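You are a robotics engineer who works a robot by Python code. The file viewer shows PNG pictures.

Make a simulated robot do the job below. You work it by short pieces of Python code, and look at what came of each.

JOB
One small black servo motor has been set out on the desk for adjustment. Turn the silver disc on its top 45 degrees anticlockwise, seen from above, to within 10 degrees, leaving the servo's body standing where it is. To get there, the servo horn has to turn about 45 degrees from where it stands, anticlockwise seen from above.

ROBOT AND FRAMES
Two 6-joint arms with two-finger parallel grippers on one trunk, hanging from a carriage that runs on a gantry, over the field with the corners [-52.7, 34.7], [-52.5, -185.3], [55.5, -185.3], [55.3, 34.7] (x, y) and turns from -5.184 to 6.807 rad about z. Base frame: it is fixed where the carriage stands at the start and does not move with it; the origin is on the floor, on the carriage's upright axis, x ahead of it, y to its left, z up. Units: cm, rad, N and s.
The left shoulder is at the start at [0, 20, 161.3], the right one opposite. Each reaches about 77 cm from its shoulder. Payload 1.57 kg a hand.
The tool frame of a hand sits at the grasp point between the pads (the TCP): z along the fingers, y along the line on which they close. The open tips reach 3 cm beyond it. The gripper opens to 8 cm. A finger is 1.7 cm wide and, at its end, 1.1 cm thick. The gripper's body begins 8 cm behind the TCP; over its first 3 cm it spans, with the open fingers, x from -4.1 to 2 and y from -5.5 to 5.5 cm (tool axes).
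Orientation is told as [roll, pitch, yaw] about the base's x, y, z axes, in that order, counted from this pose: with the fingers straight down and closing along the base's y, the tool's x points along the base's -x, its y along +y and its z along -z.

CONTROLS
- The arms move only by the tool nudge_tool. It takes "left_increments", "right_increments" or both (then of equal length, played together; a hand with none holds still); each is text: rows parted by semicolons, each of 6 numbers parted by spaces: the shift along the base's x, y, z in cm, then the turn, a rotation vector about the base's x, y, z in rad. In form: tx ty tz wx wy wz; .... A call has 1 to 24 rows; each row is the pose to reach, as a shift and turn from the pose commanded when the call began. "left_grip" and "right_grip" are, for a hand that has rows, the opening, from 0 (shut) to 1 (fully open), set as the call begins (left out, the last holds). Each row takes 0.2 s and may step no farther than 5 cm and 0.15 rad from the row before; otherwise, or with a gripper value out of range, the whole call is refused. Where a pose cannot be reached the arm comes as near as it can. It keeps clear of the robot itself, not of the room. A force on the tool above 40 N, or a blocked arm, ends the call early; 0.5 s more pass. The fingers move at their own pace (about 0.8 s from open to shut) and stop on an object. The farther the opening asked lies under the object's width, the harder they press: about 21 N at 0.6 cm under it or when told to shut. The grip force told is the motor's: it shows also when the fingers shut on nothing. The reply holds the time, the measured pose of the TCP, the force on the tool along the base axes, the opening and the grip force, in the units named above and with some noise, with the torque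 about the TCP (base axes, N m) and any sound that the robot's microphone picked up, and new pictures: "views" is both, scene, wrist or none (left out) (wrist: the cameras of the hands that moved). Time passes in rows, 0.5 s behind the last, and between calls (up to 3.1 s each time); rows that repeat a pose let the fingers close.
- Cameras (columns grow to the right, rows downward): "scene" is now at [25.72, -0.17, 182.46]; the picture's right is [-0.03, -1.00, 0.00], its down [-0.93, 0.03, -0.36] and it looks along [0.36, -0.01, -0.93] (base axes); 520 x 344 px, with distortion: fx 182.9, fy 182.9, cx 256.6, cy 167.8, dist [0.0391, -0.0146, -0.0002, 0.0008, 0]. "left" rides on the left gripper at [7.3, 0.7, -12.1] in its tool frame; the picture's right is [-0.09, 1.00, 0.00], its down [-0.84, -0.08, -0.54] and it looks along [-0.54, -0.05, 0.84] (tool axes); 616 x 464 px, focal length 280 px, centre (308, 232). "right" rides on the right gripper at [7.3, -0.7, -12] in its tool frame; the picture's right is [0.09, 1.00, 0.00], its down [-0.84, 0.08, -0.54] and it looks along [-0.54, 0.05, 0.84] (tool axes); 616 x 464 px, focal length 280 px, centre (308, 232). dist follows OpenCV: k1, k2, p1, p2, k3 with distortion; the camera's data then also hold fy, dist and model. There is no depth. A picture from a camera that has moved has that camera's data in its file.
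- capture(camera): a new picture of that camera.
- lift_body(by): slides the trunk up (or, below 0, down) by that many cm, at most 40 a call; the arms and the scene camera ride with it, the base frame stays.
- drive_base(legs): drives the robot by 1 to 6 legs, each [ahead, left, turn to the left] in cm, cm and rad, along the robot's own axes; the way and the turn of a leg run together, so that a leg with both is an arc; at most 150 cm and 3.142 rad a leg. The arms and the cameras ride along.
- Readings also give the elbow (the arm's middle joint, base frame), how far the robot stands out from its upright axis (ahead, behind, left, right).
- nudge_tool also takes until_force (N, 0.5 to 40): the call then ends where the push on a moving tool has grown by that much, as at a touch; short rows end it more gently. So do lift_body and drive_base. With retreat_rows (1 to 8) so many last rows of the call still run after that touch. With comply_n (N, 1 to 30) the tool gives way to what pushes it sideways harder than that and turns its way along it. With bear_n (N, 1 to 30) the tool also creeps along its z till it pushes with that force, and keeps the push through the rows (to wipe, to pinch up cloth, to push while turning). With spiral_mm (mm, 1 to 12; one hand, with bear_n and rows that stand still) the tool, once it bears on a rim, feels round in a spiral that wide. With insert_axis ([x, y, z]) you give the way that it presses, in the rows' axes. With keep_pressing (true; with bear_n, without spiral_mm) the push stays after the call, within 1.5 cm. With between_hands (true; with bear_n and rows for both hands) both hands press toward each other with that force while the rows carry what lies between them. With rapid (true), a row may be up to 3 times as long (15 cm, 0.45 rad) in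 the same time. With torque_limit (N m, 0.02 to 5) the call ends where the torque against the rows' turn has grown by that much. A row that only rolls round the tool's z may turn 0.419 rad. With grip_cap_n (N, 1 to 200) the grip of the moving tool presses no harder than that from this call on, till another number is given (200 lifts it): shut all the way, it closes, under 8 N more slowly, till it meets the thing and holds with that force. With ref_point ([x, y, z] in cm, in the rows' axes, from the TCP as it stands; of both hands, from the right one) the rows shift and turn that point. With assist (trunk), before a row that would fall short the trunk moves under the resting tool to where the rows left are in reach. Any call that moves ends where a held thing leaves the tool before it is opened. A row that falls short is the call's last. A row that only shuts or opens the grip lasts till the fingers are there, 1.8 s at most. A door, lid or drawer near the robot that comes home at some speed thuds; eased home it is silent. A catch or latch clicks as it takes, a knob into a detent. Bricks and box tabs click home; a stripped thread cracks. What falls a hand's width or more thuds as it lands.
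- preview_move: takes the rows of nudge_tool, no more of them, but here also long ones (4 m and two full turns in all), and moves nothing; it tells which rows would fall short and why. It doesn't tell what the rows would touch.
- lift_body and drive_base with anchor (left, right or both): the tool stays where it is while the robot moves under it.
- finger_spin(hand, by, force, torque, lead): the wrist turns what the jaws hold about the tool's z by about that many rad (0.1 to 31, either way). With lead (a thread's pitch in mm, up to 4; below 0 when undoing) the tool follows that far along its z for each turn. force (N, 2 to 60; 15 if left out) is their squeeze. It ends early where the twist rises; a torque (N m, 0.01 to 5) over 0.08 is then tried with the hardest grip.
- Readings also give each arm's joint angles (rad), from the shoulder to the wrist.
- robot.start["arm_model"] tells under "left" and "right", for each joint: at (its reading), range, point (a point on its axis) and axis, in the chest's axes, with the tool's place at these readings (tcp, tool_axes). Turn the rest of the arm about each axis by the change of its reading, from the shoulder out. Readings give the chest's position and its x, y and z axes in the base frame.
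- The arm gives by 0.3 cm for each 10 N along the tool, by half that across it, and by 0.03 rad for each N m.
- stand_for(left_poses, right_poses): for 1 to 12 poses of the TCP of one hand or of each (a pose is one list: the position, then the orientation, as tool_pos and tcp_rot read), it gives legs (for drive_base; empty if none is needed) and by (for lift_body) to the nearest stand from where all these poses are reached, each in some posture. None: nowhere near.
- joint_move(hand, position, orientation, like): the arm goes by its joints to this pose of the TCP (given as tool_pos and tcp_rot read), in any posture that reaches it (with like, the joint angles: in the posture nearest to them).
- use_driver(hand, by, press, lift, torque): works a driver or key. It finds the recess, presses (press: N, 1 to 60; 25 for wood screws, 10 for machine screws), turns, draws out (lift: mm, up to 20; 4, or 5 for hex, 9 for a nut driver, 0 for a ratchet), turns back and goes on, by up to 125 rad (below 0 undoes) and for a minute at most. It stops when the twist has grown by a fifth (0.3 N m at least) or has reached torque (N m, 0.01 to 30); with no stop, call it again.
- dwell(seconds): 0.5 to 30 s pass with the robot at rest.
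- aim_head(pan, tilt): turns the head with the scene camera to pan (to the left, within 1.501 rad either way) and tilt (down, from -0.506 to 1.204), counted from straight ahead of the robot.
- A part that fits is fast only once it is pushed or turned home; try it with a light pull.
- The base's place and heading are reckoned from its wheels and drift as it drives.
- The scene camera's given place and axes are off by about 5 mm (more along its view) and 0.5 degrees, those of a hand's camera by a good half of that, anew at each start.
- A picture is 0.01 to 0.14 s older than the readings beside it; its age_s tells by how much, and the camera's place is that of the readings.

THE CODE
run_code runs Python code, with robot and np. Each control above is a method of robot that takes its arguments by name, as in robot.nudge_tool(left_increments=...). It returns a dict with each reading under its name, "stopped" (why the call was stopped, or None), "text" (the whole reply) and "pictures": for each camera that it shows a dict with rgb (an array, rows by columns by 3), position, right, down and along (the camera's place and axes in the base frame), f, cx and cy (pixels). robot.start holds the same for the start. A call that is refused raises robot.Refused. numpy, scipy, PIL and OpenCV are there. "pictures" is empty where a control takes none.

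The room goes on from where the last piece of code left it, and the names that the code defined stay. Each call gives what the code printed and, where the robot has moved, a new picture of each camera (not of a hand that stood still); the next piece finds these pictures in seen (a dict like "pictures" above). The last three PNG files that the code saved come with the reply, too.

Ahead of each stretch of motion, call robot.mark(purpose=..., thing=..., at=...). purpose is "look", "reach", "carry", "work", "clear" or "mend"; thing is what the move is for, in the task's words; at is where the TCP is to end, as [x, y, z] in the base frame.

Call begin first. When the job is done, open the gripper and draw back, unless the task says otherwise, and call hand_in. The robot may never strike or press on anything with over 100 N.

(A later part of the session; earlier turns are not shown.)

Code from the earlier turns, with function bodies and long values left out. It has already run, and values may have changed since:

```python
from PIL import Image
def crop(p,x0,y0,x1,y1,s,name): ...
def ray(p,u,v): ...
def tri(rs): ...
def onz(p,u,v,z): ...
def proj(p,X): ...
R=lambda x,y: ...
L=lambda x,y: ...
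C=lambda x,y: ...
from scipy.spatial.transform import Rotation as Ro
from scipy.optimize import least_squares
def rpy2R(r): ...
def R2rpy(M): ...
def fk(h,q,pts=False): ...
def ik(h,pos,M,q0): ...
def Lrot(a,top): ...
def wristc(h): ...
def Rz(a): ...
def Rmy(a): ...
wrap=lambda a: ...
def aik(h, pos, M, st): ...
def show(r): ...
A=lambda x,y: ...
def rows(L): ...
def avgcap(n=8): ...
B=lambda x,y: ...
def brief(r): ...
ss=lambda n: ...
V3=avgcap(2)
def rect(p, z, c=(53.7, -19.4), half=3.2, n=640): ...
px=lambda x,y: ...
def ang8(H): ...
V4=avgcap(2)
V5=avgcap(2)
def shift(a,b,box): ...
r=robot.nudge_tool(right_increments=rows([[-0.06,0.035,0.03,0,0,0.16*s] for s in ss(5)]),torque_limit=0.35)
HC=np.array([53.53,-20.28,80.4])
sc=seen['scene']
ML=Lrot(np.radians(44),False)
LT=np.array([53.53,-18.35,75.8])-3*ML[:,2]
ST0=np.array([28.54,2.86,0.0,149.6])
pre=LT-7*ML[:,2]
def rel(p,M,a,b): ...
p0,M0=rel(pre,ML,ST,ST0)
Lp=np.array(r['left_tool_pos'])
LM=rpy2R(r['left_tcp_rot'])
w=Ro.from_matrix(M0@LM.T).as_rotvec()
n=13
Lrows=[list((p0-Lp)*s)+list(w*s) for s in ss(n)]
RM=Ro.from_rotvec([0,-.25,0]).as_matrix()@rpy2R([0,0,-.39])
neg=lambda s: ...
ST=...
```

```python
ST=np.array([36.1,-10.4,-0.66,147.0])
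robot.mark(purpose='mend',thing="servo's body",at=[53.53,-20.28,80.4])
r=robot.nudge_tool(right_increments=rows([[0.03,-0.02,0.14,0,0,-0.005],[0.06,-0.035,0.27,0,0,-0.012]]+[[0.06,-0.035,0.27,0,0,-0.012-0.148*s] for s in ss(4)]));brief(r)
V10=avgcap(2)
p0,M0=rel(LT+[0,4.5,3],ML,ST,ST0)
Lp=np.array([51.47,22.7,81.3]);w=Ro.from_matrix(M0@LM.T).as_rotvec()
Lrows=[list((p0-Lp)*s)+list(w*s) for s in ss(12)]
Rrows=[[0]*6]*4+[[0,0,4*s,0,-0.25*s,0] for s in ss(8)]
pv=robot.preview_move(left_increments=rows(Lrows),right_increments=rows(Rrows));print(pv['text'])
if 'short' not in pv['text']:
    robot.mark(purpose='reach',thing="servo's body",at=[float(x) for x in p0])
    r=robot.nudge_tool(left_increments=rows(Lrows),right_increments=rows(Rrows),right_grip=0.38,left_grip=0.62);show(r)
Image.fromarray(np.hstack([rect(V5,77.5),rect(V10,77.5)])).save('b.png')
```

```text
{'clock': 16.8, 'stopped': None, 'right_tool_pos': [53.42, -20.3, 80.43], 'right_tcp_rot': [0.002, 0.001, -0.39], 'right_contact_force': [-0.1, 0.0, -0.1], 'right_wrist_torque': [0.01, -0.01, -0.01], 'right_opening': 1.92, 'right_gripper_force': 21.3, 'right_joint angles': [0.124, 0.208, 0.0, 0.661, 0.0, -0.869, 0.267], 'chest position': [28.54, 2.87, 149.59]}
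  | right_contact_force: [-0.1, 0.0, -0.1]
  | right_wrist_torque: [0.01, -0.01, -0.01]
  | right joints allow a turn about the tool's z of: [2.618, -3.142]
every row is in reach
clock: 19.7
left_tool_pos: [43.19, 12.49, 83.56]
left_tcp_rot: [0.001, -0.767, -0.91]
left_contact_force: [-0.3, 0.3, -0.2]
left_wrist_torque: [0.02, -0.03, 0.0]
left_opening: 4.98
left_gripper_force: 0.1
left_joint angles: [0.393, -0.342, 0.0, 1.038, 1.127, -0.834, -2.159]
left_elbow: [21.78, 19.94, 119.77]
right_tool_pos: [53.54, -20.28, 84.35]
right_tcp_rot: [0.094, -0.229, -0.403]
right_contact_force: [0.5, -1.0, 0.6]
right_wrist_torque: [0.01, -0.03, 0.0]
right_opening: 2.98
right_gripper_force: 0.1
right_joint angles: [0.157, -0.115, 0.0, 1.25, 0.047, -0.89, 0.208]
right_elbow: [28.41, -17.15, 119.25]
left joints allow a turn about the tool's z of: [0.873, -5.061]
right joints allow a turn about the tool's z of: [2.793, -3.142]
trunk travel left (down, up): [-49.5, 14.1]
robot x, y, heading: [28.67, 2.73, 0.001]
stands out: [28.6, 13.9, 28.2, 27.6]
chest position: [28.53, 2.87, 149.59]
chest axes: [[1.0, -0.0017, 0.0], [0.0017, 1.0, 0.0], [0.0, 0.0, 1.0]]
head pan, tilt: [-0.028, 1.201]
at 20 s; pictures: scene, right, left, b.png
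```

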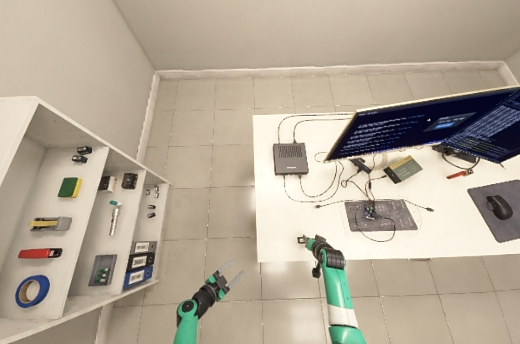

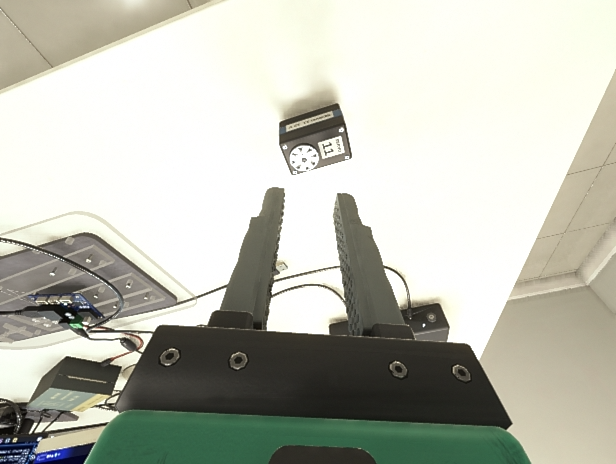

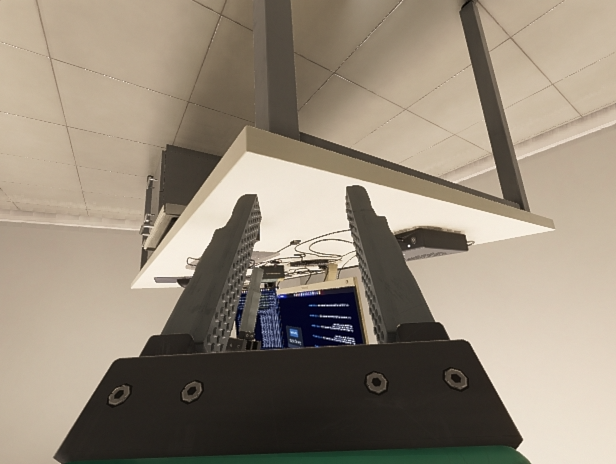

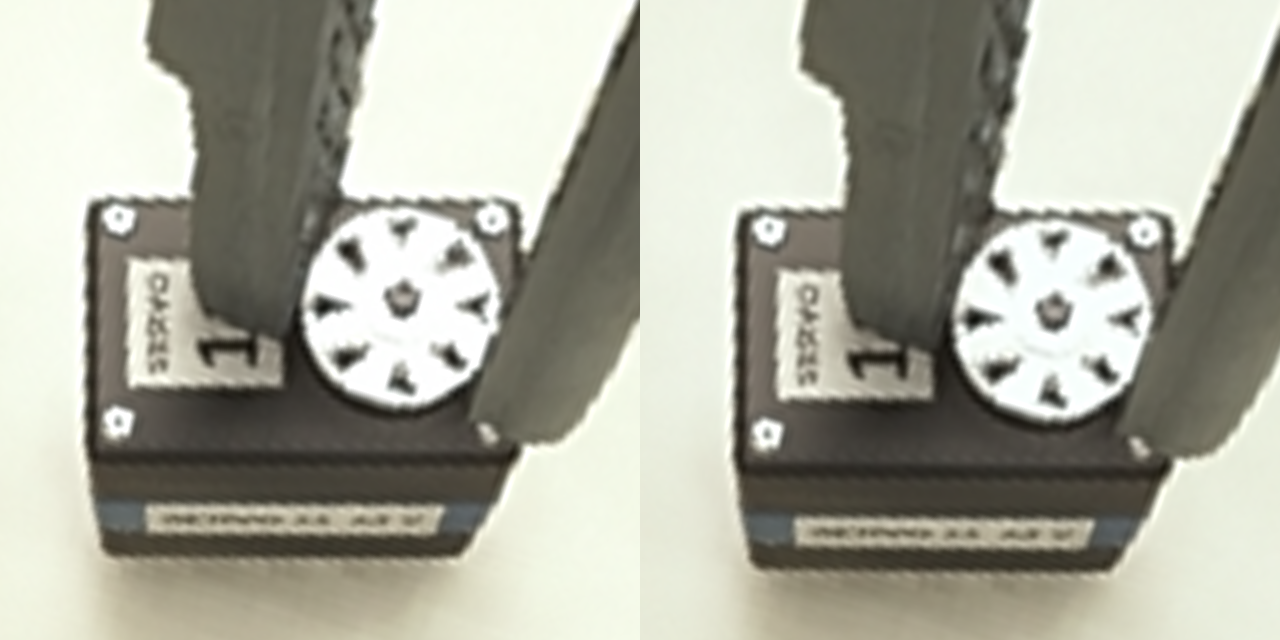

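```python
def curst(r):
    ax=np.array(r['chest axes'])[0]
    return np.array([r['chest position'][0],r['chest position'][1],np.arctan2(ax[1],ax[0]),r['chest position'][2]])
def twist(a,b):
    d=(Rz(-a[2])@np.r_[b[:2]-a[:2],0])[:2];th=b[2]-a[2]
    V=np.array([[np.sin(th),-(1-np.cos(th))],[1-np.cos(th),np.sin(th)]])/th
    return np.r_[np.linalg.solve(V,d),th],np.r_[d,th]
sa=curst(r);tw,pl=twist(sa,ST);print(tw*0.65)
robot.mark(purpose='reach',thing="servo's body",at=[float(x) for x in LT+[0,4.5,5.6]])
r=robot.drive_base(legs=[[float(x) for x in tw*0.65]],anchor='right');show(r)
sb=curst(r);print(twist(sa,sb),twist(sb,ST))
```

```text
[ 7.591957   -6.67925272 -0.427895  ]
clock: 23.8
left_tool_pos: [51.74, -2.57, 83.56]
left_tcp_rot: [0.001, -0.767, -1.34]
left_contact_force: [-0.2, 0.1, 1.4]
left_wrist_torque: [0.02, 0.02, 0.01]
left_opening: 4.98
left_gripper_force: 0.1
left_joint angles: [0.387, -0.342, 0.0, 1.038, 1.129, -0.831, -2.157]
left_elbow: [35.89, 12.93, 119.89]
right_tool_pos: [53.45, -20.5, 84.23]
right_tcp_rot: [0.102, -0.234, -0.406]
right_contact_force: [-0.9, 0.2, -0.4]
right_wrist_torque: [-0.04, 0.0, -0.05]
right_opening: 2.98
right_gripper_force: 0.0
right_joint angles: [-0.567, -0.042, 0.0, 1.169, -0.042, -0.876, 0.555]
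right_elbow: [27.98, -23.36, 119.12]
trunk travel left (down, up): [-49.5, 14.1]
robot x, y, heading: [34.33, -5.43, -0.427]
stands out: [28.6, 13.9, 28.2, 28.7]
chest position: [34.48, -5.28, 149.61]
chest axes: [[0.909, -0.4168, -0.0001], [0.4168, 0.909, -0.0001], [0.0001, 0.0, 1.0]]
head pan, tilt: [-0.028, 1.201]
(array([ 7.61526615, -6.73818175, -0.42822137]), array([ 5.96384638, -8.13987324, -0.42822137])) (array([ 4.04839123, -3.54639025, -0.23007863]), array([ 3.60659016, -3.97885755, -0.23007863]))
at 24 s; pictures: scene, left
```

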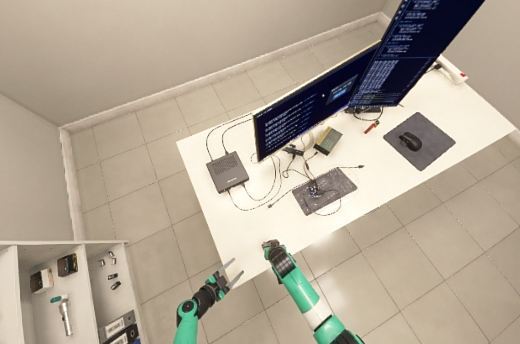

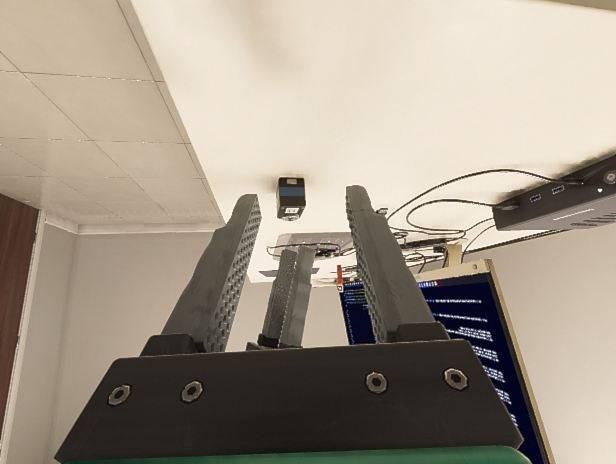

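```python
L1=seen['left']
tw,_=twist(sb,ST)
r=robot.drive_base(legs=[[float(x) for x in tw]],anchor='right');show(r)
print(curst(r))
V11=avgcap(2);L2=robot.capture(camera='left')['pictures']['left']
Image.fromarray(np.hstack([rect(V10,77.5),rect(V11,77.5)])).save('b.png')
Image.fromarray(V11['rgb'].astype(np.uint8)).save('a.png')
```

```text
clock: 26.4
left_tool_pos: [53.53, -11.81, 83.45]
left_tcp_rot: [0.003, -0.766, -1.572]
left_contact_force: [-0.4, 0.6, -0.7]
left_wrist_torque: [0.01, 0.01, 0.05]
left_opening: 4.98
left_gripper_force: 0.1
left_joint angles: [0.387, -0.342, 0.0, 1.038, 1.129, -0.831, -2.157]
left_elbow: [41.59, 7.01, 120.05]
right_tool_pos: [53.47, -20.51, 84.23]
right_tcp_rot: [0.096, -0.233, -0.404]
right_contact_force: [0.2, 0.1, 0.2]
right_wrist_torque: [0.0, 0.02, 0.0]
right_opening: 2.98
right_gripper_force: 0.1
right_joint angles: [-0.899, 0.061, 0.0, 1.047, -0.077, -0.867, 0.674]
right_elbow: [28.94, -24.81, 119.69]
trunk travel left (down, up): [-49.5, 14.1]
robot x, y, heading: [36.01, -10.31, -0.662]
stands out: [28.6, 13.9, 28.2, 28.8]
chest position: [35.98, -10.48, 149.59]
chest axes: [[0.7892, -0.6142, -0.0001], [0.6142, 0.7892, 0.0], [0.0, 0.0, 1.0]]
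head pan, tilt: [-0.028, 1.201]
[ 35.98       -10.48        -0.66134136 149.59      ]
at 26 s; pictures: scene, left, b.png, a.png
```

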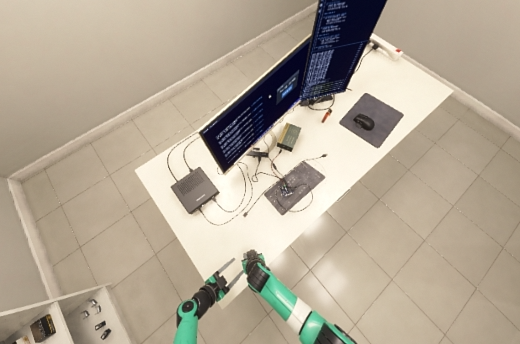

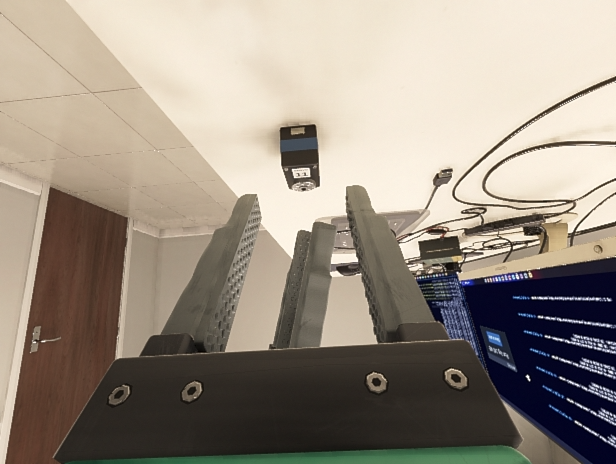

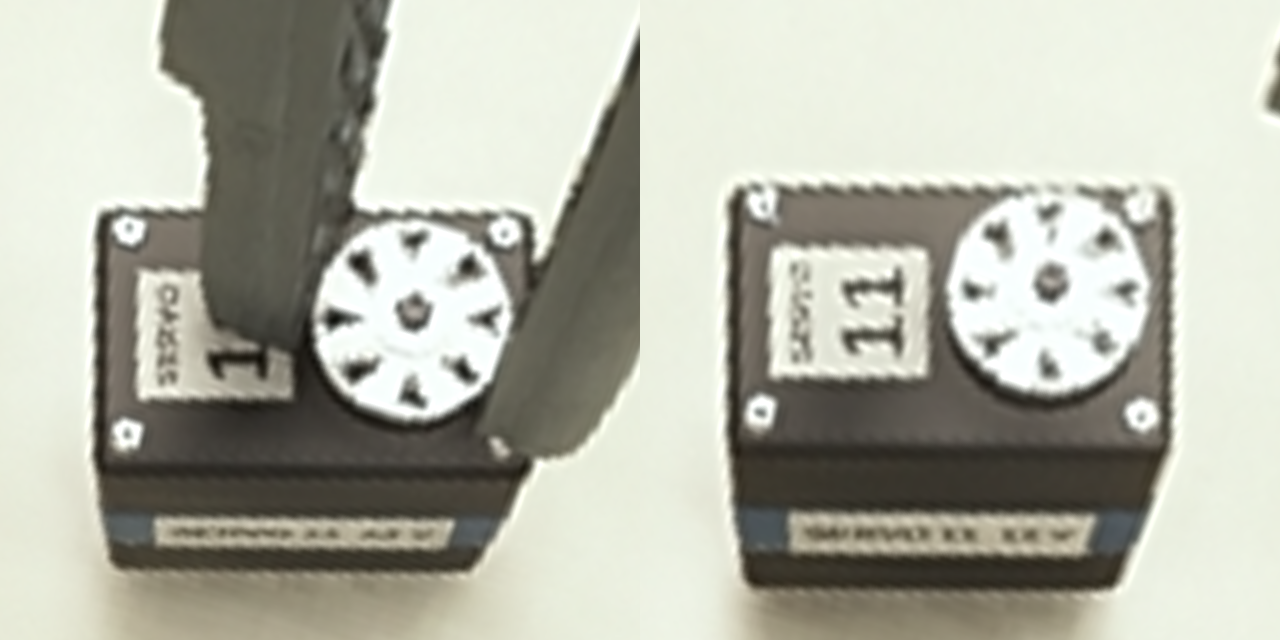

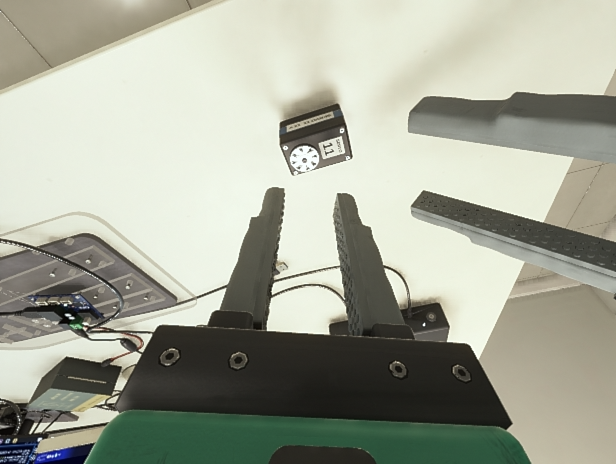

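```python
robot.mark(purpose='reach',thing="servo's body",at=[float(x) for x in LT])
r=robot.lift_body(by=-2.6);show(r)
V12=avgcap(2);L3=robot.capture(camera='left')['pictures']['left']
crop(L3,230,120,380,260,7,'a.png')
Lp=np.array(r['left_tool_pos']);Rp=np.array(r['right_tool_pos'])
wR=Ro.from_matrix(rpy2R([0,0,-.39])@rpy2R(r['right_tcp_rot']).T).as_rotvec()
Lrows=[list((LT-Lp)*s)+[0,0,0] for s in ss(8)]
Rrows=[list((HC-Rp)*s)+list(wR*s) for s in ss(8)]
for a in (-.2,0,.2,.4,.5):
    Lrows.append(Lrows[-1]);Rrows.append(list(HC-Rp)+list(Ro.from_matrix(rpy2R([0,0,a])@rpy2R(r['right_tcp_rot']).T).as_rotvec()))
print(robot.preview_move(left_increments=rows(Lrows),right_increments=rows(Rrows))['text'])
```

```text
clock: 27.4
left_tool_pos: [53.5, -11.74, 80.97]
left_tcp_rot: [0.002, -0.766, -1.572]
left_contact_force: [-0.6, 0.2, -0.1]
left_wrist_torque: [0.02, 0.02, -0.02]
left_opening: 4.98
left_gripper_force: 0.0
left_joint angles: [0.387, -0.344, 0.0, 1.04, 1.127, -0.831, -2.155]
left_elbow: [41.37, 7.67, 117.47]
right_tool_pos: [53.4, -20.41, 81.71]
right_tcp_rot: [0.096, -0.233, -0.404]
right_contact_force: [0.5, -0.4, 0.3]
right_wrist_torque: [0.01, -0.02, 0.01]
right_opening: 2.98
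right_gripper_force: 0.1
right_joint angles: [-0.899, 0.059, 0.0, 1.051, -0.077, -0.867, 0.672]
right_elbow: [28.89, -24.93, 116.98]
trunk travel left (down, up): [-46.9, 16.7]
robot x, y, heading: [36.01, -10.32, -0.662]
stands out: [28.6, 13.9, 28.2, 28.8]
chest position: [35.93, -10.48, 147.06]
chest axes: [[0.7891, -0.6142, 0.0], [0.6142, 0.7891, 0.0], [0.0, 0.0, 1.0]]
head pan, tilt: [-0.028, 1.201]
every row is in reach
at 27 s; pictures: scene, right, left, a.png
```

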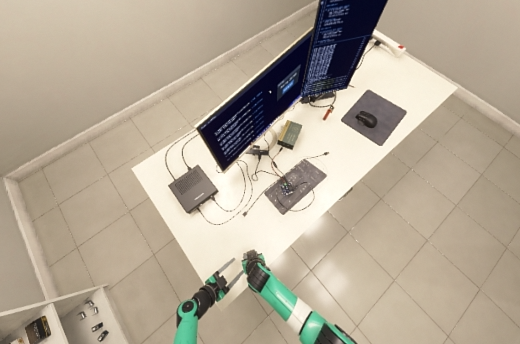

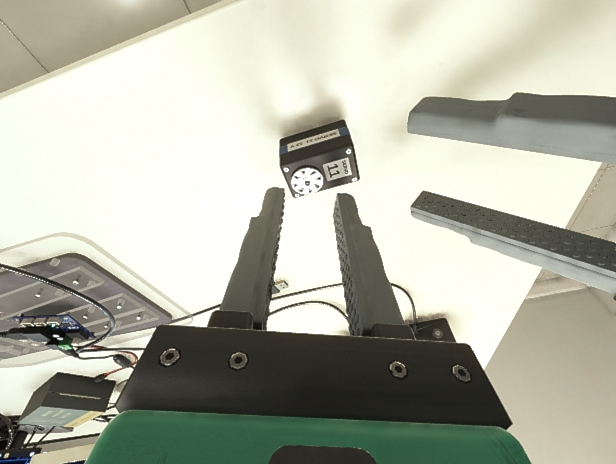

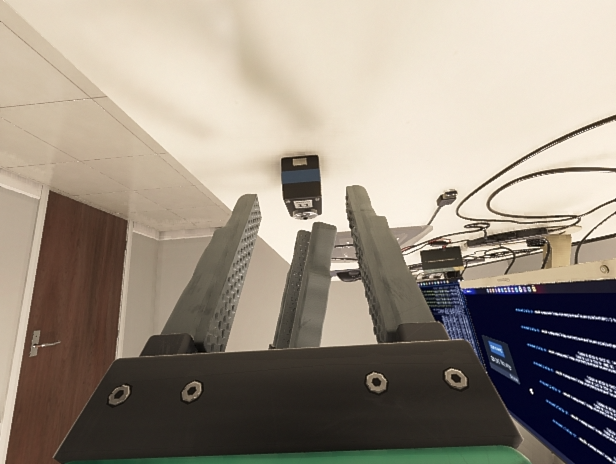

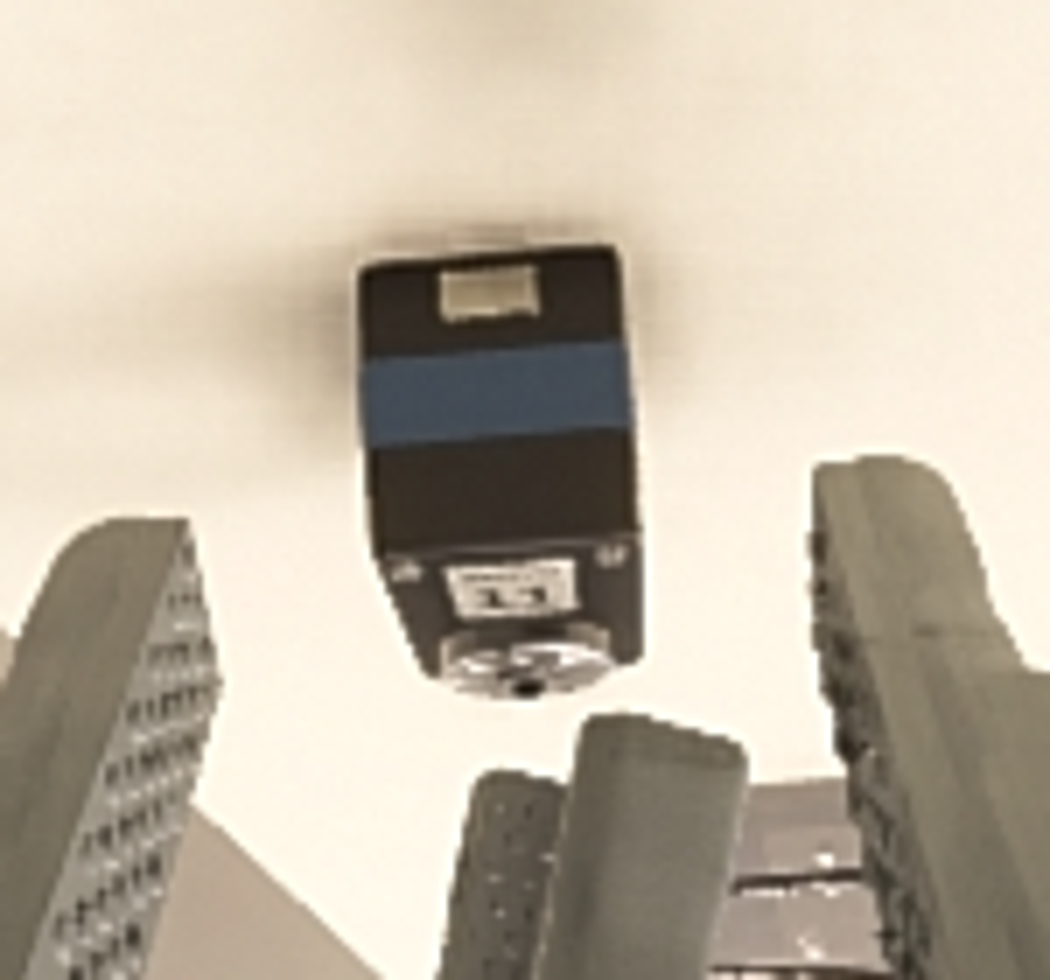

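```python
def ony(p,u,v,y):
    o,d=ray(p,u,v);return o+d*(y-o[1])/d[1]
lp=lambda x,y:(230+x/7,120+y/7)
tipc=Lp+3*ML[:,2];print(tipc,L3['position'])
def onplane(p,u,v,c,n):
    o,d=ray(p,u,v);return o+d*((c-o)@n)/(d@n)
F=np.array([onplane(L3,*lp(*q),tipc,ML[:,2]) for q in [(188,520),(813,466),(222,680)]]);print(F.round(2),F[:2].mean(0))
Bd=np.array([ony(L3,*lp(*q),-17.0) for q in [(360,267),(617,244),(640,530),(374,553)]]);print(Bd.round(2),Bd.mean(0))
Bd=np.array([ony(L3,*lp(*q),-20.28) for q in [(440,680),(615,662)]]);print(Bd.round(2),Bd.mean(0))
Image.fromarray(np.hstack([rect(V5,77.5),rect(V12,77.5)])).save('b.png')
```

```text
[ 53.5        -13.82397511  78.8119806 ] [54.31  1.85 84.69]
[[ 50.66 -13.51  78.51]
 [ 55.92 -13.51  78.51]
 [ 50.66 -14.63  79.59]] [ 53.28908323 -13.51112867  78.5098683 ]
[[ 51.74 -17.    74.42]
 [ 54.48 -17.    74.43]
 [ 54.48 -17.    77.64]
 [ 51.75 -17.    77.64]] [ 53.11248096 -17.          76.02976312]
[[ 52.01 -20.28  78.07]
 [ 54.09 -20.28  78.02]] [ 53.05185344 -20.28        78.04710523]
at 27 s; pictures: b.png
```

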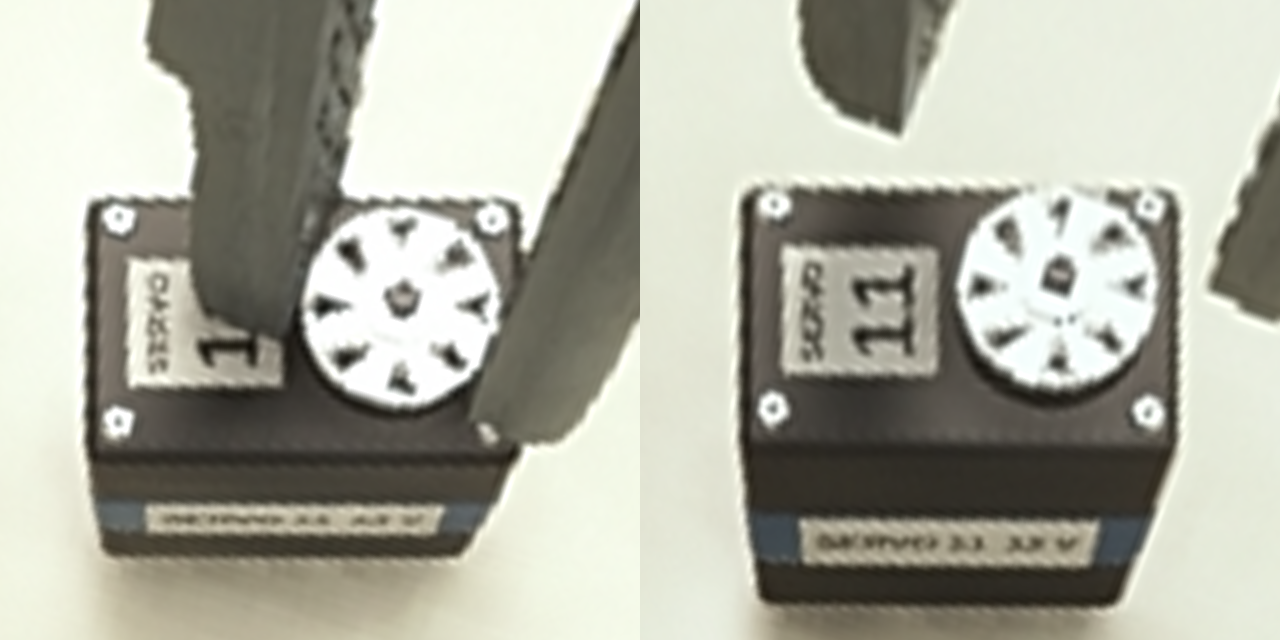

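```python
dL=np.array([-0.18,-4.52,-3.0]);dR=np.array([0.0,0.05,-0.8])
Lrows=[list(dL*s)+[0,0,0] for s in ss(8)]
Rrows=[list(dR*s)+list(wR*s) for s in ss(8)]
robot.mark(purpose='reach',thing="servo's body",at=[float(x) for x in Lp+dL])
r=robot.nudge_tool(left_increments=rows(Lrows),right_increments=rows(Rrows),left_grip=0.52);show(r)
V13=avgcap(2);L4=robot.capture(camera='left')['pictures']['left']
crop(L4,230,150,380,290,7,'a.png');crop(V13,260,130,400,250,8,'b.png')
print(shift(V3,V13,(296,188,323,216)))
```

```text
clock: 29.3
left_tool_pos: [53.41, -16.12, 78.07]
left_tcp_rot: [0.003, -0.766, -1.57]
left_contact_force: [-0.4, -0.3, 0.2]
left_wrist_torque: [-0.01, 0.01, -0.03]
left_opening: 4.18
left_gripper_force: 0.1
left_joint angles: [-0.183, -0.131, 0.0, 0.634, 1.805, -0.49, -2.403]
left_elbow: [47.93, 5.6, 116.26]
right_tool_pos: [53.48, -20.32, 80.91]
right_tcp_rot: [0.029, -0.055, -0.394]
right_contact_force: [0.6, 0.0, 0.0]
right_wrist_torque: [0.0, 0.01, 0.03]
right_opening: 2.98
right_gripper_force: 0.0
right_joint angles: [-0.86, 0.246, 0.0, 0.777, -0.01, -0.96, 0.597]
right_elbow: [34.48, -24.17, 118.52]
right hand out of reach, approached as far as the arm can: row 7 (row 7: joint 5 at its end (1 is at the shoulder); short by 0.1 cm and 0.052 rad)
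left joints allow a turn about the tool's z of: [0.524, -5.411]
right joints allow a turn about the tool's z of: [2.269, -3.491]
trunk travel left (down, up): [-46.9, 16.7]
robot x, y, heading: [36.01, -10.32, -0.662]
stands out: [28.6, 9.4, 27.3, 28.9]
chest position: [35.92, -10.47, 147.07]
chest axes: [[0.7891, -0.6142, -0.0001], [0.6142, 0.7891, 0.0], [0.0001, 0.0, 1.0]]
head pan, tilt: [-0.028, 1.201]
Traceback (most recent call last):
  File "code26", line 9, in <module>
    print(shift(V3,V13,(296,188,323,216)))
          ~~~~~^^^^^^^^^^^^^^^^^^^^^^^^^^
  File "code16", line 14, in shift
    _,W=cv2.findTransformECC(g(a),g(b),W,cv2.MOTION_TRANSLATION,(3,100,1e-6),m,1)
        ~~~~~~~~~~~~~~~~~~~~^^^^^^^^^^^^^^^^^^^^^^^^^^^^^^^^^^^^^^^^^^^^^^^^^^^^^
cv2.error: OpenCV(4.12.0) /io/opencv/modules/video/src/ecc.cpp:589: error: (-7:Iterations do not converge) The algorithm stopped before its convergence. The correlation is going to be minimized. Images may be uncorrelated or non-overlapped in function 'findTransformECC'
at 29 s; pictures: scene, right, left, a.png, b.png
```

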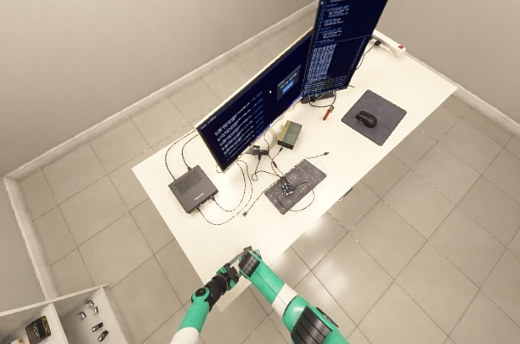

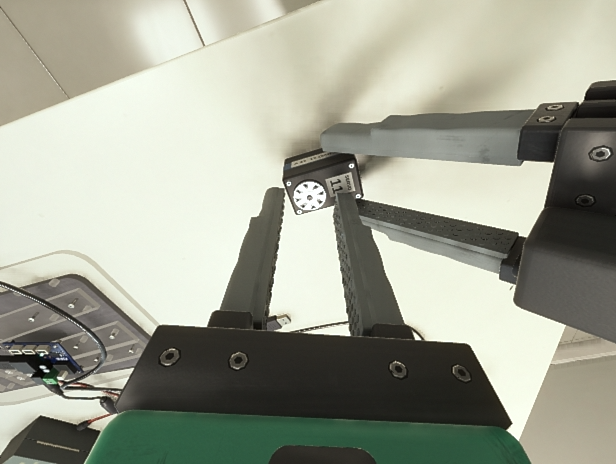

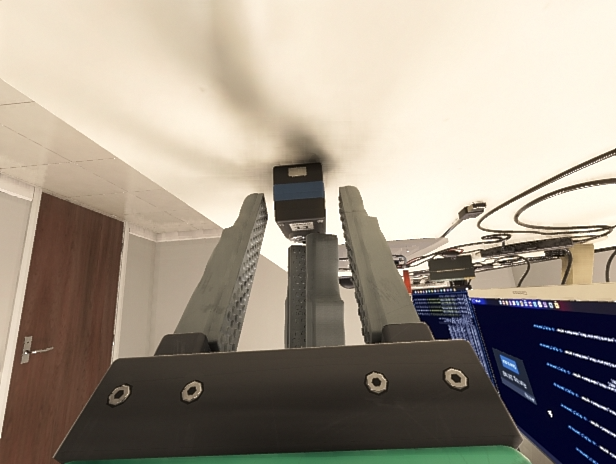

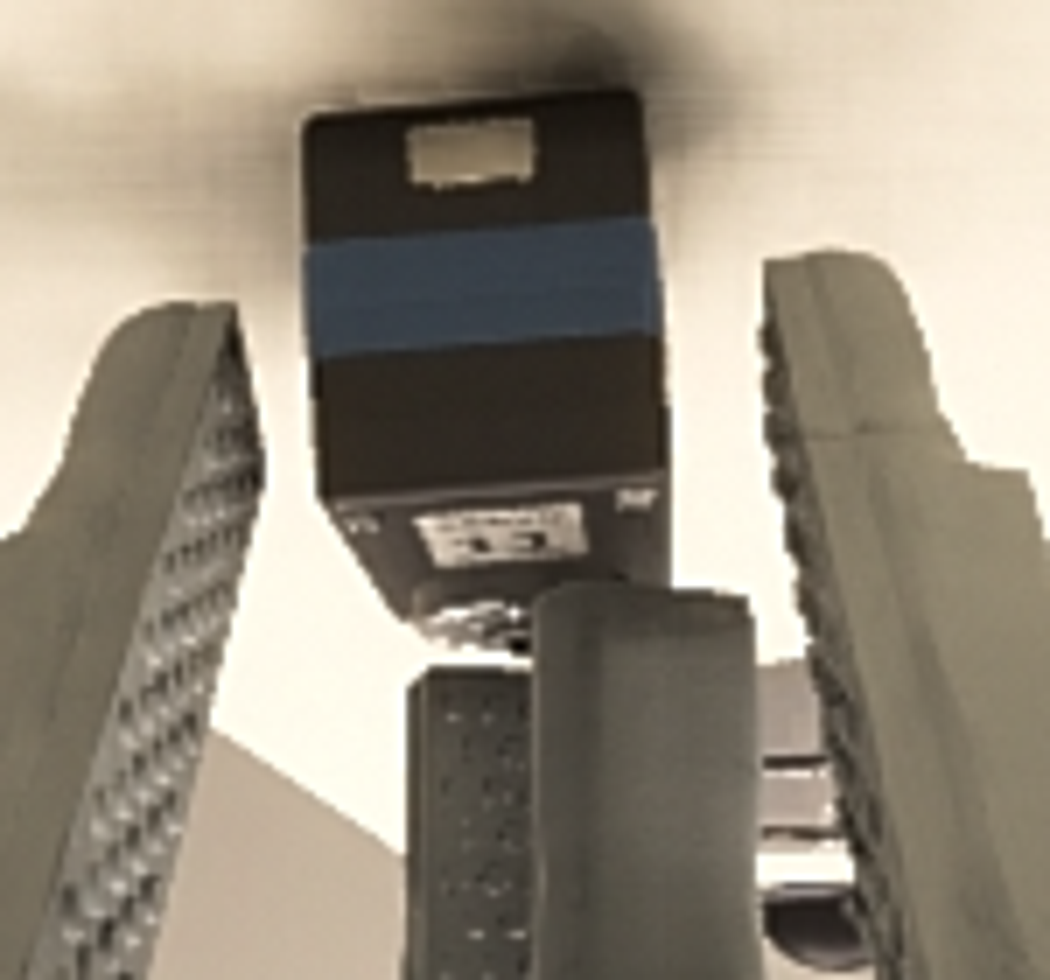

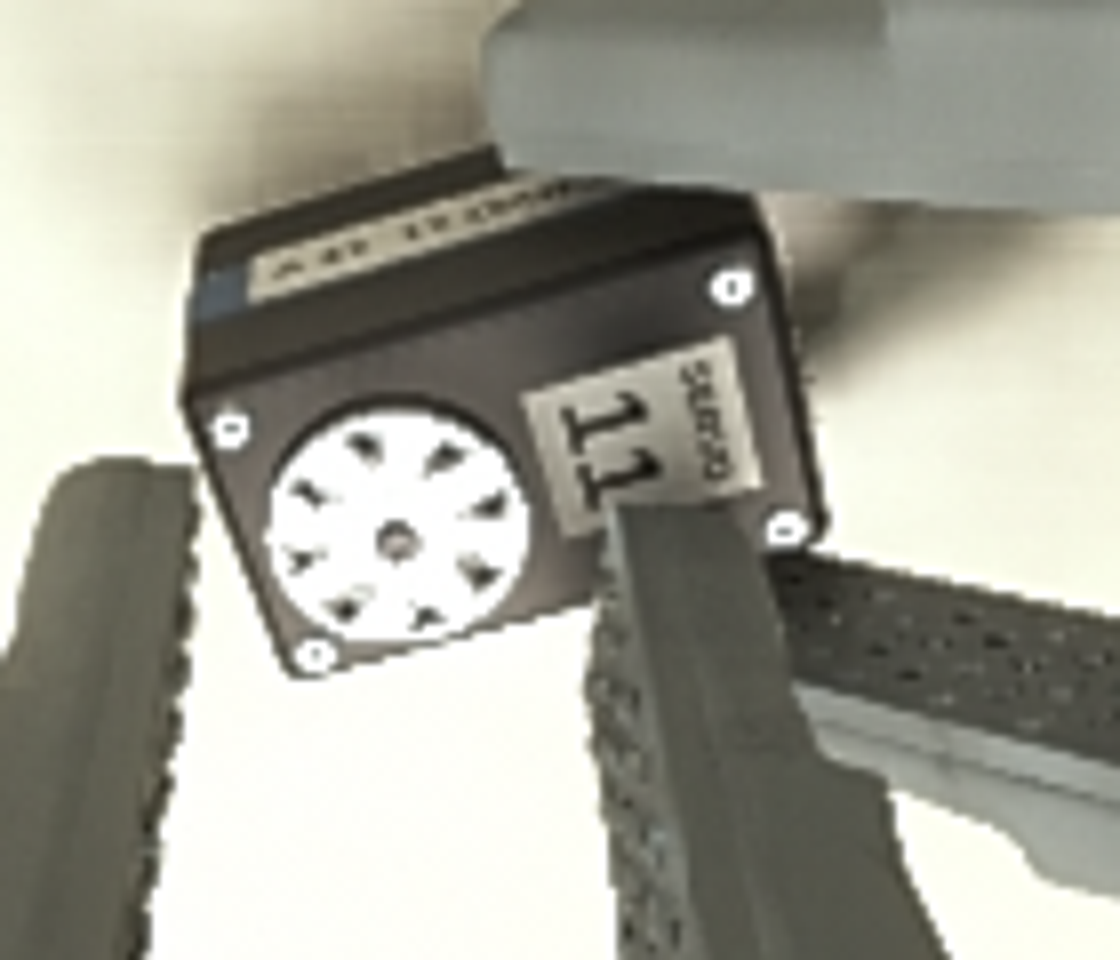

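```python
robot.mark(purpose='reach',thing="servo's body",at=[53.3,-16.2,78.0])
r=robot.nudge_tool(left_increments=rows([[-0.09,-0.05,-0.03,0,0,0]]*4),left_grip=0.0,grip_cap_n=22);show(r)
V14=avgcap(2);L5=robot.capture(camera='left')['pictures']['left']
crop(L5,230,150,380,290,7,'a.png');crop(V14,260,130,400,250,8,'b.png')
st=curst(r)
for z in (80.9,80.7,80.6,80.5,80.4,80.3): print(z,aik('right',[53.45,-20.38,z],rpy2R([0,0,-.39]),st)[0][1].round(3))
print(robot.preview_move(right_increments=rows([[0,0,-d,0,0,0] for d in (0,0.1,0.2,0.3,0.4,0.5,0.6)]))['text'])
```

```text
clock: 30.2
left_tool_pos: [53.46, -16.21, 78.13]
left_tcp_rot: [0.002, -0.766, -1.57]
left_contact_force: [0.0, 0.1, 0.9]
left_mean force: [0.15, 0.43, 1.02]
left_wrist_torque: [0.02, -0.01, 0.01]
left_opening: 2.8
left_gripper_force: 21.2
left_joint angles: [-0.195, -0.131, 0.0, 0.634, 1.815, -0.485, -2.405]
left_elbow: [47.93, 5.6, 116.26]
right_tool_pos: [53.48, -20.34, 80.9]
right_tcp_rot: [0.029, -0.055, -0.394]
right_contact_force: [-0.1, -0.1, 1.6]
right_mean force: [0.06, -0.1, 0.43]
right_wrist_torque: [0.0, -0.02, 0.0]
right_opening: 2.98
right_gripper_force: 0.1
right_joint angles: [-0.86, 0.246, 0.0, 0.777, -0.01, -0.96, 0.597]
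right_elbow: [34.48, -24.17, 118.52]
left joints allow a turn about the tool's z of: [0.524, -5.411]
trunk travel left (down, up): [-46.9, 16.7]
robot x, y, heading: [36.01, -10.32, -0.662]
stands out: [28.6, 9.4, 27.4, 28.9]
chest position: [35.93, -10.48, 147.07]
chest axes: [[0.7891, -0.6142, 0.0], [0.6142, 0.7891, 0.0], [0.0, 0.0, 1.0]]
head pan, tilt: [-0.028, 1.201]
80.9 [-0.855  0.324  0.     0.648 -0.    -0.972  0.584]
80.7 [-0.855  0.336  0.     0.616 -0.    -0.951  0.584]
80.6 [-0.855  0.342  0.     0.598 -0.    -0.941  0.584]
80.5 [-0.855  0.349  0.     0.58  -0.    -0.929  0.584]
80.4 [-0.855  0.357  0.     0.56  -0.    -0.917  0.584]
80.3 [-0.855  0.365  0.     0.54  -0.    -0.904  0.584]
every row is in reach
at 30 s; pictures: scene, left, a.png, b.png
```

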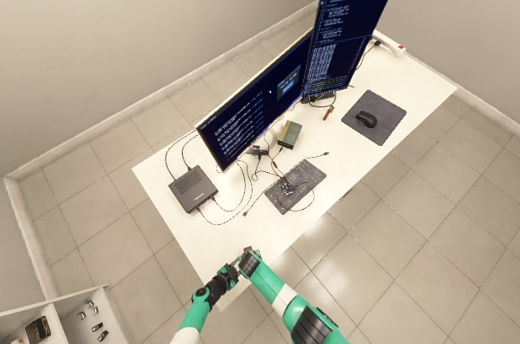

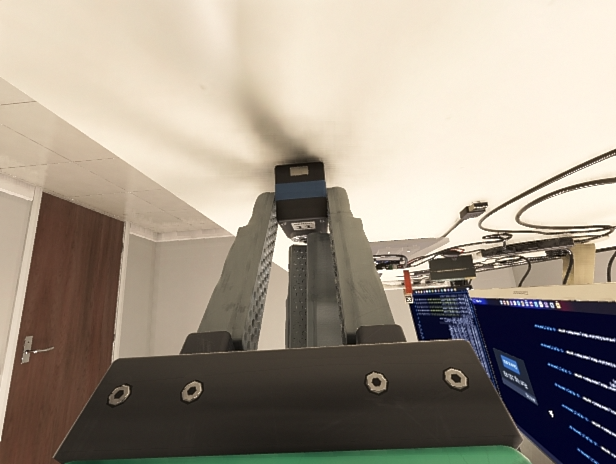

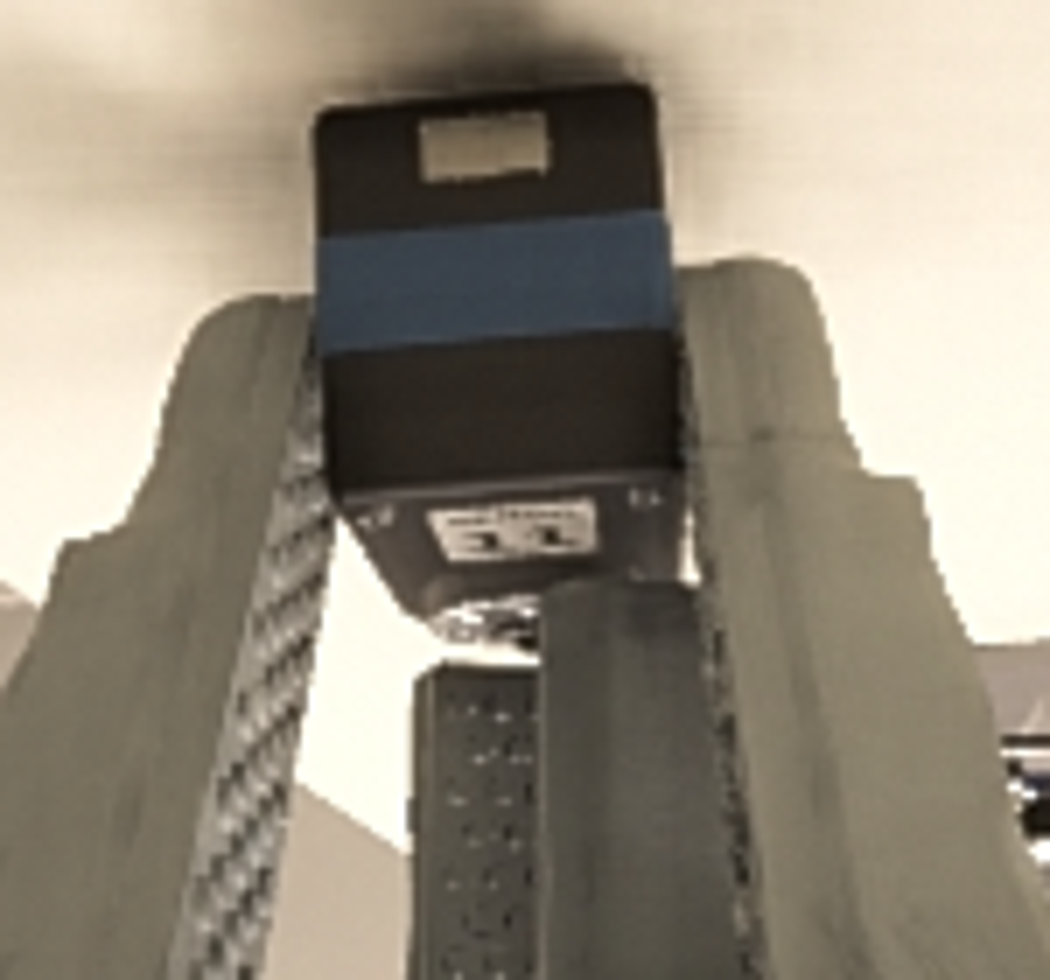

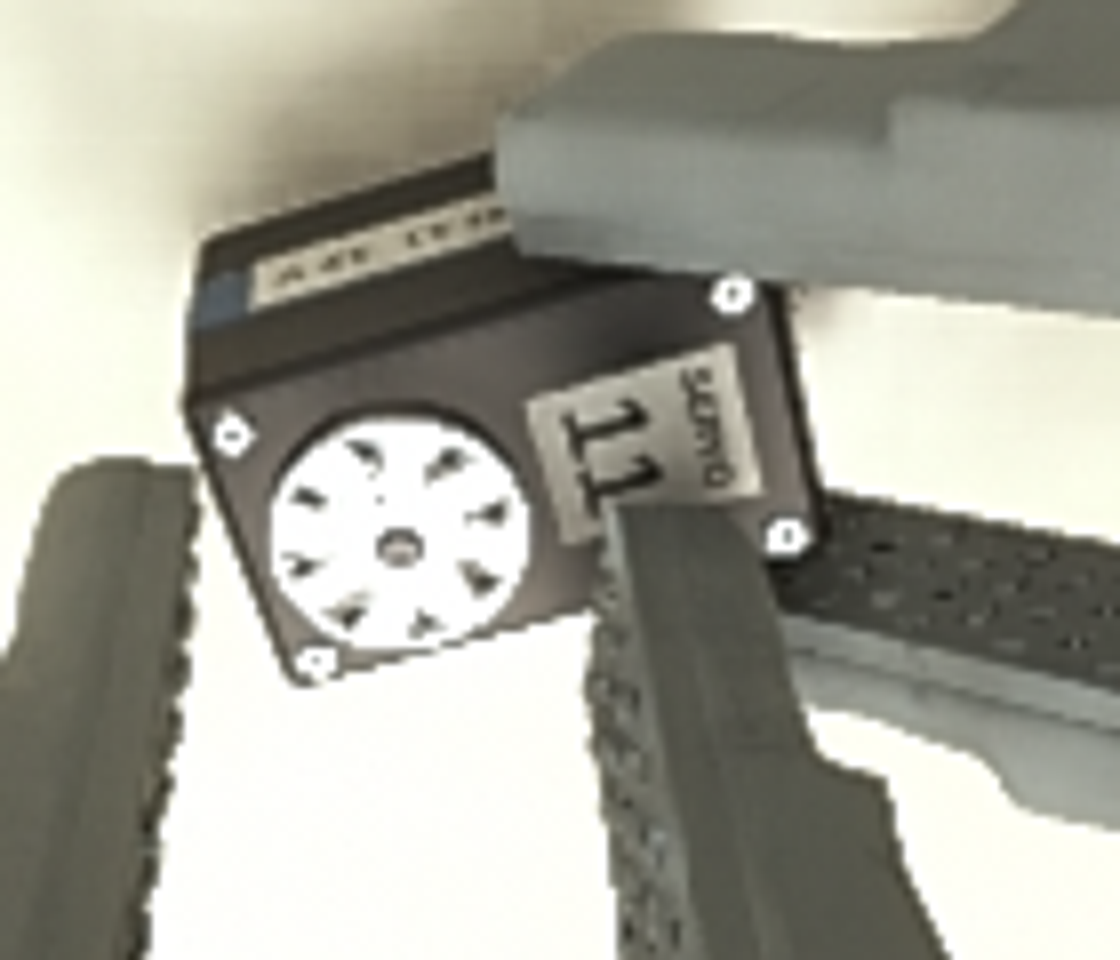

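```python
s4=[(250,356),(822,197),(885,483),(346,621)];h4=[(400,374),(497,383),(549,446),(539,527),(470,576),(380,568),(326,507),(337,427)]
s14=[(231,435),(733,294),(787,537),(316,661)];h14=[(365,453),(448,460),(494,513),(484,581),(425,624),(349,614),(301,566),(307,496)]
Mod=np.array([onz(V4,*px(*q),77.2) for q in s4]+[onz(V4,*px(*q),77.5) for q in h4])
obs=np.array([(260+x/8,130+y/8) for x,y in s14+h14])
wt=np.r_[np.ones(4),0.4*np.ones(8)][:,None]
f=lambda t:((proj(V14,(Mod-Mod[4:].mean(0))@Rz(t[3]).T+Mod[4:].mean(0)+t[:3])-obs)*wt).ravel()
sol=least_squares(f,np.zeros(4));print(sol.x,np.abs(sol.fun).max())
camoff=np.array([7.3,-0.7,-12.05])
Rnow=rpy2R(r['right_tcp_rot']);R4=rpy2R([0.001,0.001,-0.388])
tcp4=V4['position']-R4@camoff;tcp14=V14['position']-Rnow@camoff
dR=tcp4+sol.x[:3]-tcp14+[-0.02,-0.05,0];print('to touch',dR,tcp4,tcp14)
print(robot.preview_move(right_increments=rows([[0,0,2,0,0,0]]))['text'])
wv=Ro.from_matrix(Rnow@R4.T).as_rotvec();print(wv)
for a in (0.12,0.15,0.18,0.21): print(a,aik('right',[53.48,-20.33,82.9],Ro.from_rotvec(wv/np.linalg.norm(wv)*a).as_matrix()@R4,st)[0][1].round(3))
```

```text
[-0.19968954  0.0397776   0.13348778 -0.00247721] 0.18106963903675252
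to touch [ 0.04232315  0.05474693 -0.43794428] [ 53.72561169 -20.11818485  80.31341205] [ 53.463599   -20.18315419  80.88484411]
right hand would fall short: row 1 (row 1: joint 5 at its end (1 is at the shoulder); short by 2.0 cm and 0.0 rad; no clear posture reaches the last pose from here; it does with the tool turned by [0.244, -0.105, 0.017] rad about the base axes; with assist the robot looks for a place from which the rows are in reach)
[ 0.00453981 -0.06243895 -0.00524203]
0.12 [-0.868  0.135  0.     1.034 -0.017 -1.051  0.612]
0.15 [-0.872  0.111  0.     1.062 -0.023 -1.026  0.621]
0.18 [-0.875  0.089  0.     1.086 -0.03  -0.998  0.631]
0.21 [-0.879  0.067  0.     1.108 -0.037 -0.968  0.641]
at 30 s; pictures: scene
```

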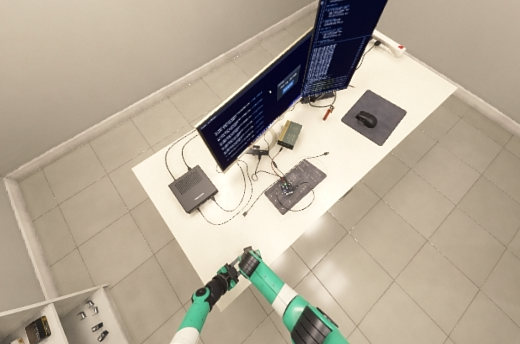

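```python
prof=[(0.1,0),(0.19,.3),(0.24,.65),(0.27,1)]+[(0.27+0.05*i,1) for i in range(1,10)]
Rrows=[[0.04*s,0.05*s,-d]+list(-wv*s) for d,s in prof]
pv=robot.preview_move(right_increments=rows(Rrows));print(pv['text'])
if 'short' not in pv['text']:
    robot.mark(purpose='reach',thing='silver disc on the servo',at=[53.52,-20.28,80.4])
    r=robot.nudge_tool(right_increments=rows(Rrows),until_force=3);brief(r)
    V15=avgcap(2);L6=robot.capture(camera='left')['pictures']['left']
    crop(L6,260,190,360,270,10,'a.png');crop(V15,260,150,370,240,9,'b.png')
```

```text
every row is in reach
{'clock': 32.2, 'stopped': "stopped in row 8 (right hand): the force on the tool changed by as much as was asked (hand on the other arm); the commanded pose now lies on the row's line, as far along as the tool got", 'right_tool_pos': [53.63, -20.35, 80.48], 'right_tcp_rot': [-0.001, 0.003, -0.385], 'right_contact_force': [0.3, -0.9, 1.0], 'right_wrist_torque': [0.05, 0.03, 0.0], 'right_opening': 2.98, 'right_gripper_force': 0.0, 'right_joint angles': [-0.857, 0.356, 0.0, 0.569, 0.0, -0.93, 0.581], 'chest position': [35.93, -10.48, 147.07]}
  | right_contact_force: [0.3, -0.9, 1.0]
  | right_wrist_torque: [0.05, 0.03, 0.0]
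  | right joints allow a turn about the tool's z of: [2.443, -3.491]
  | stopped in row 8 (right hand): the force on the tool changed by as much as was asked (hand on the other arm); the commanded pose now lies on the row's line, as far along as the tool got
at 32 s; pictures: scene, right, a.png, b.png
```

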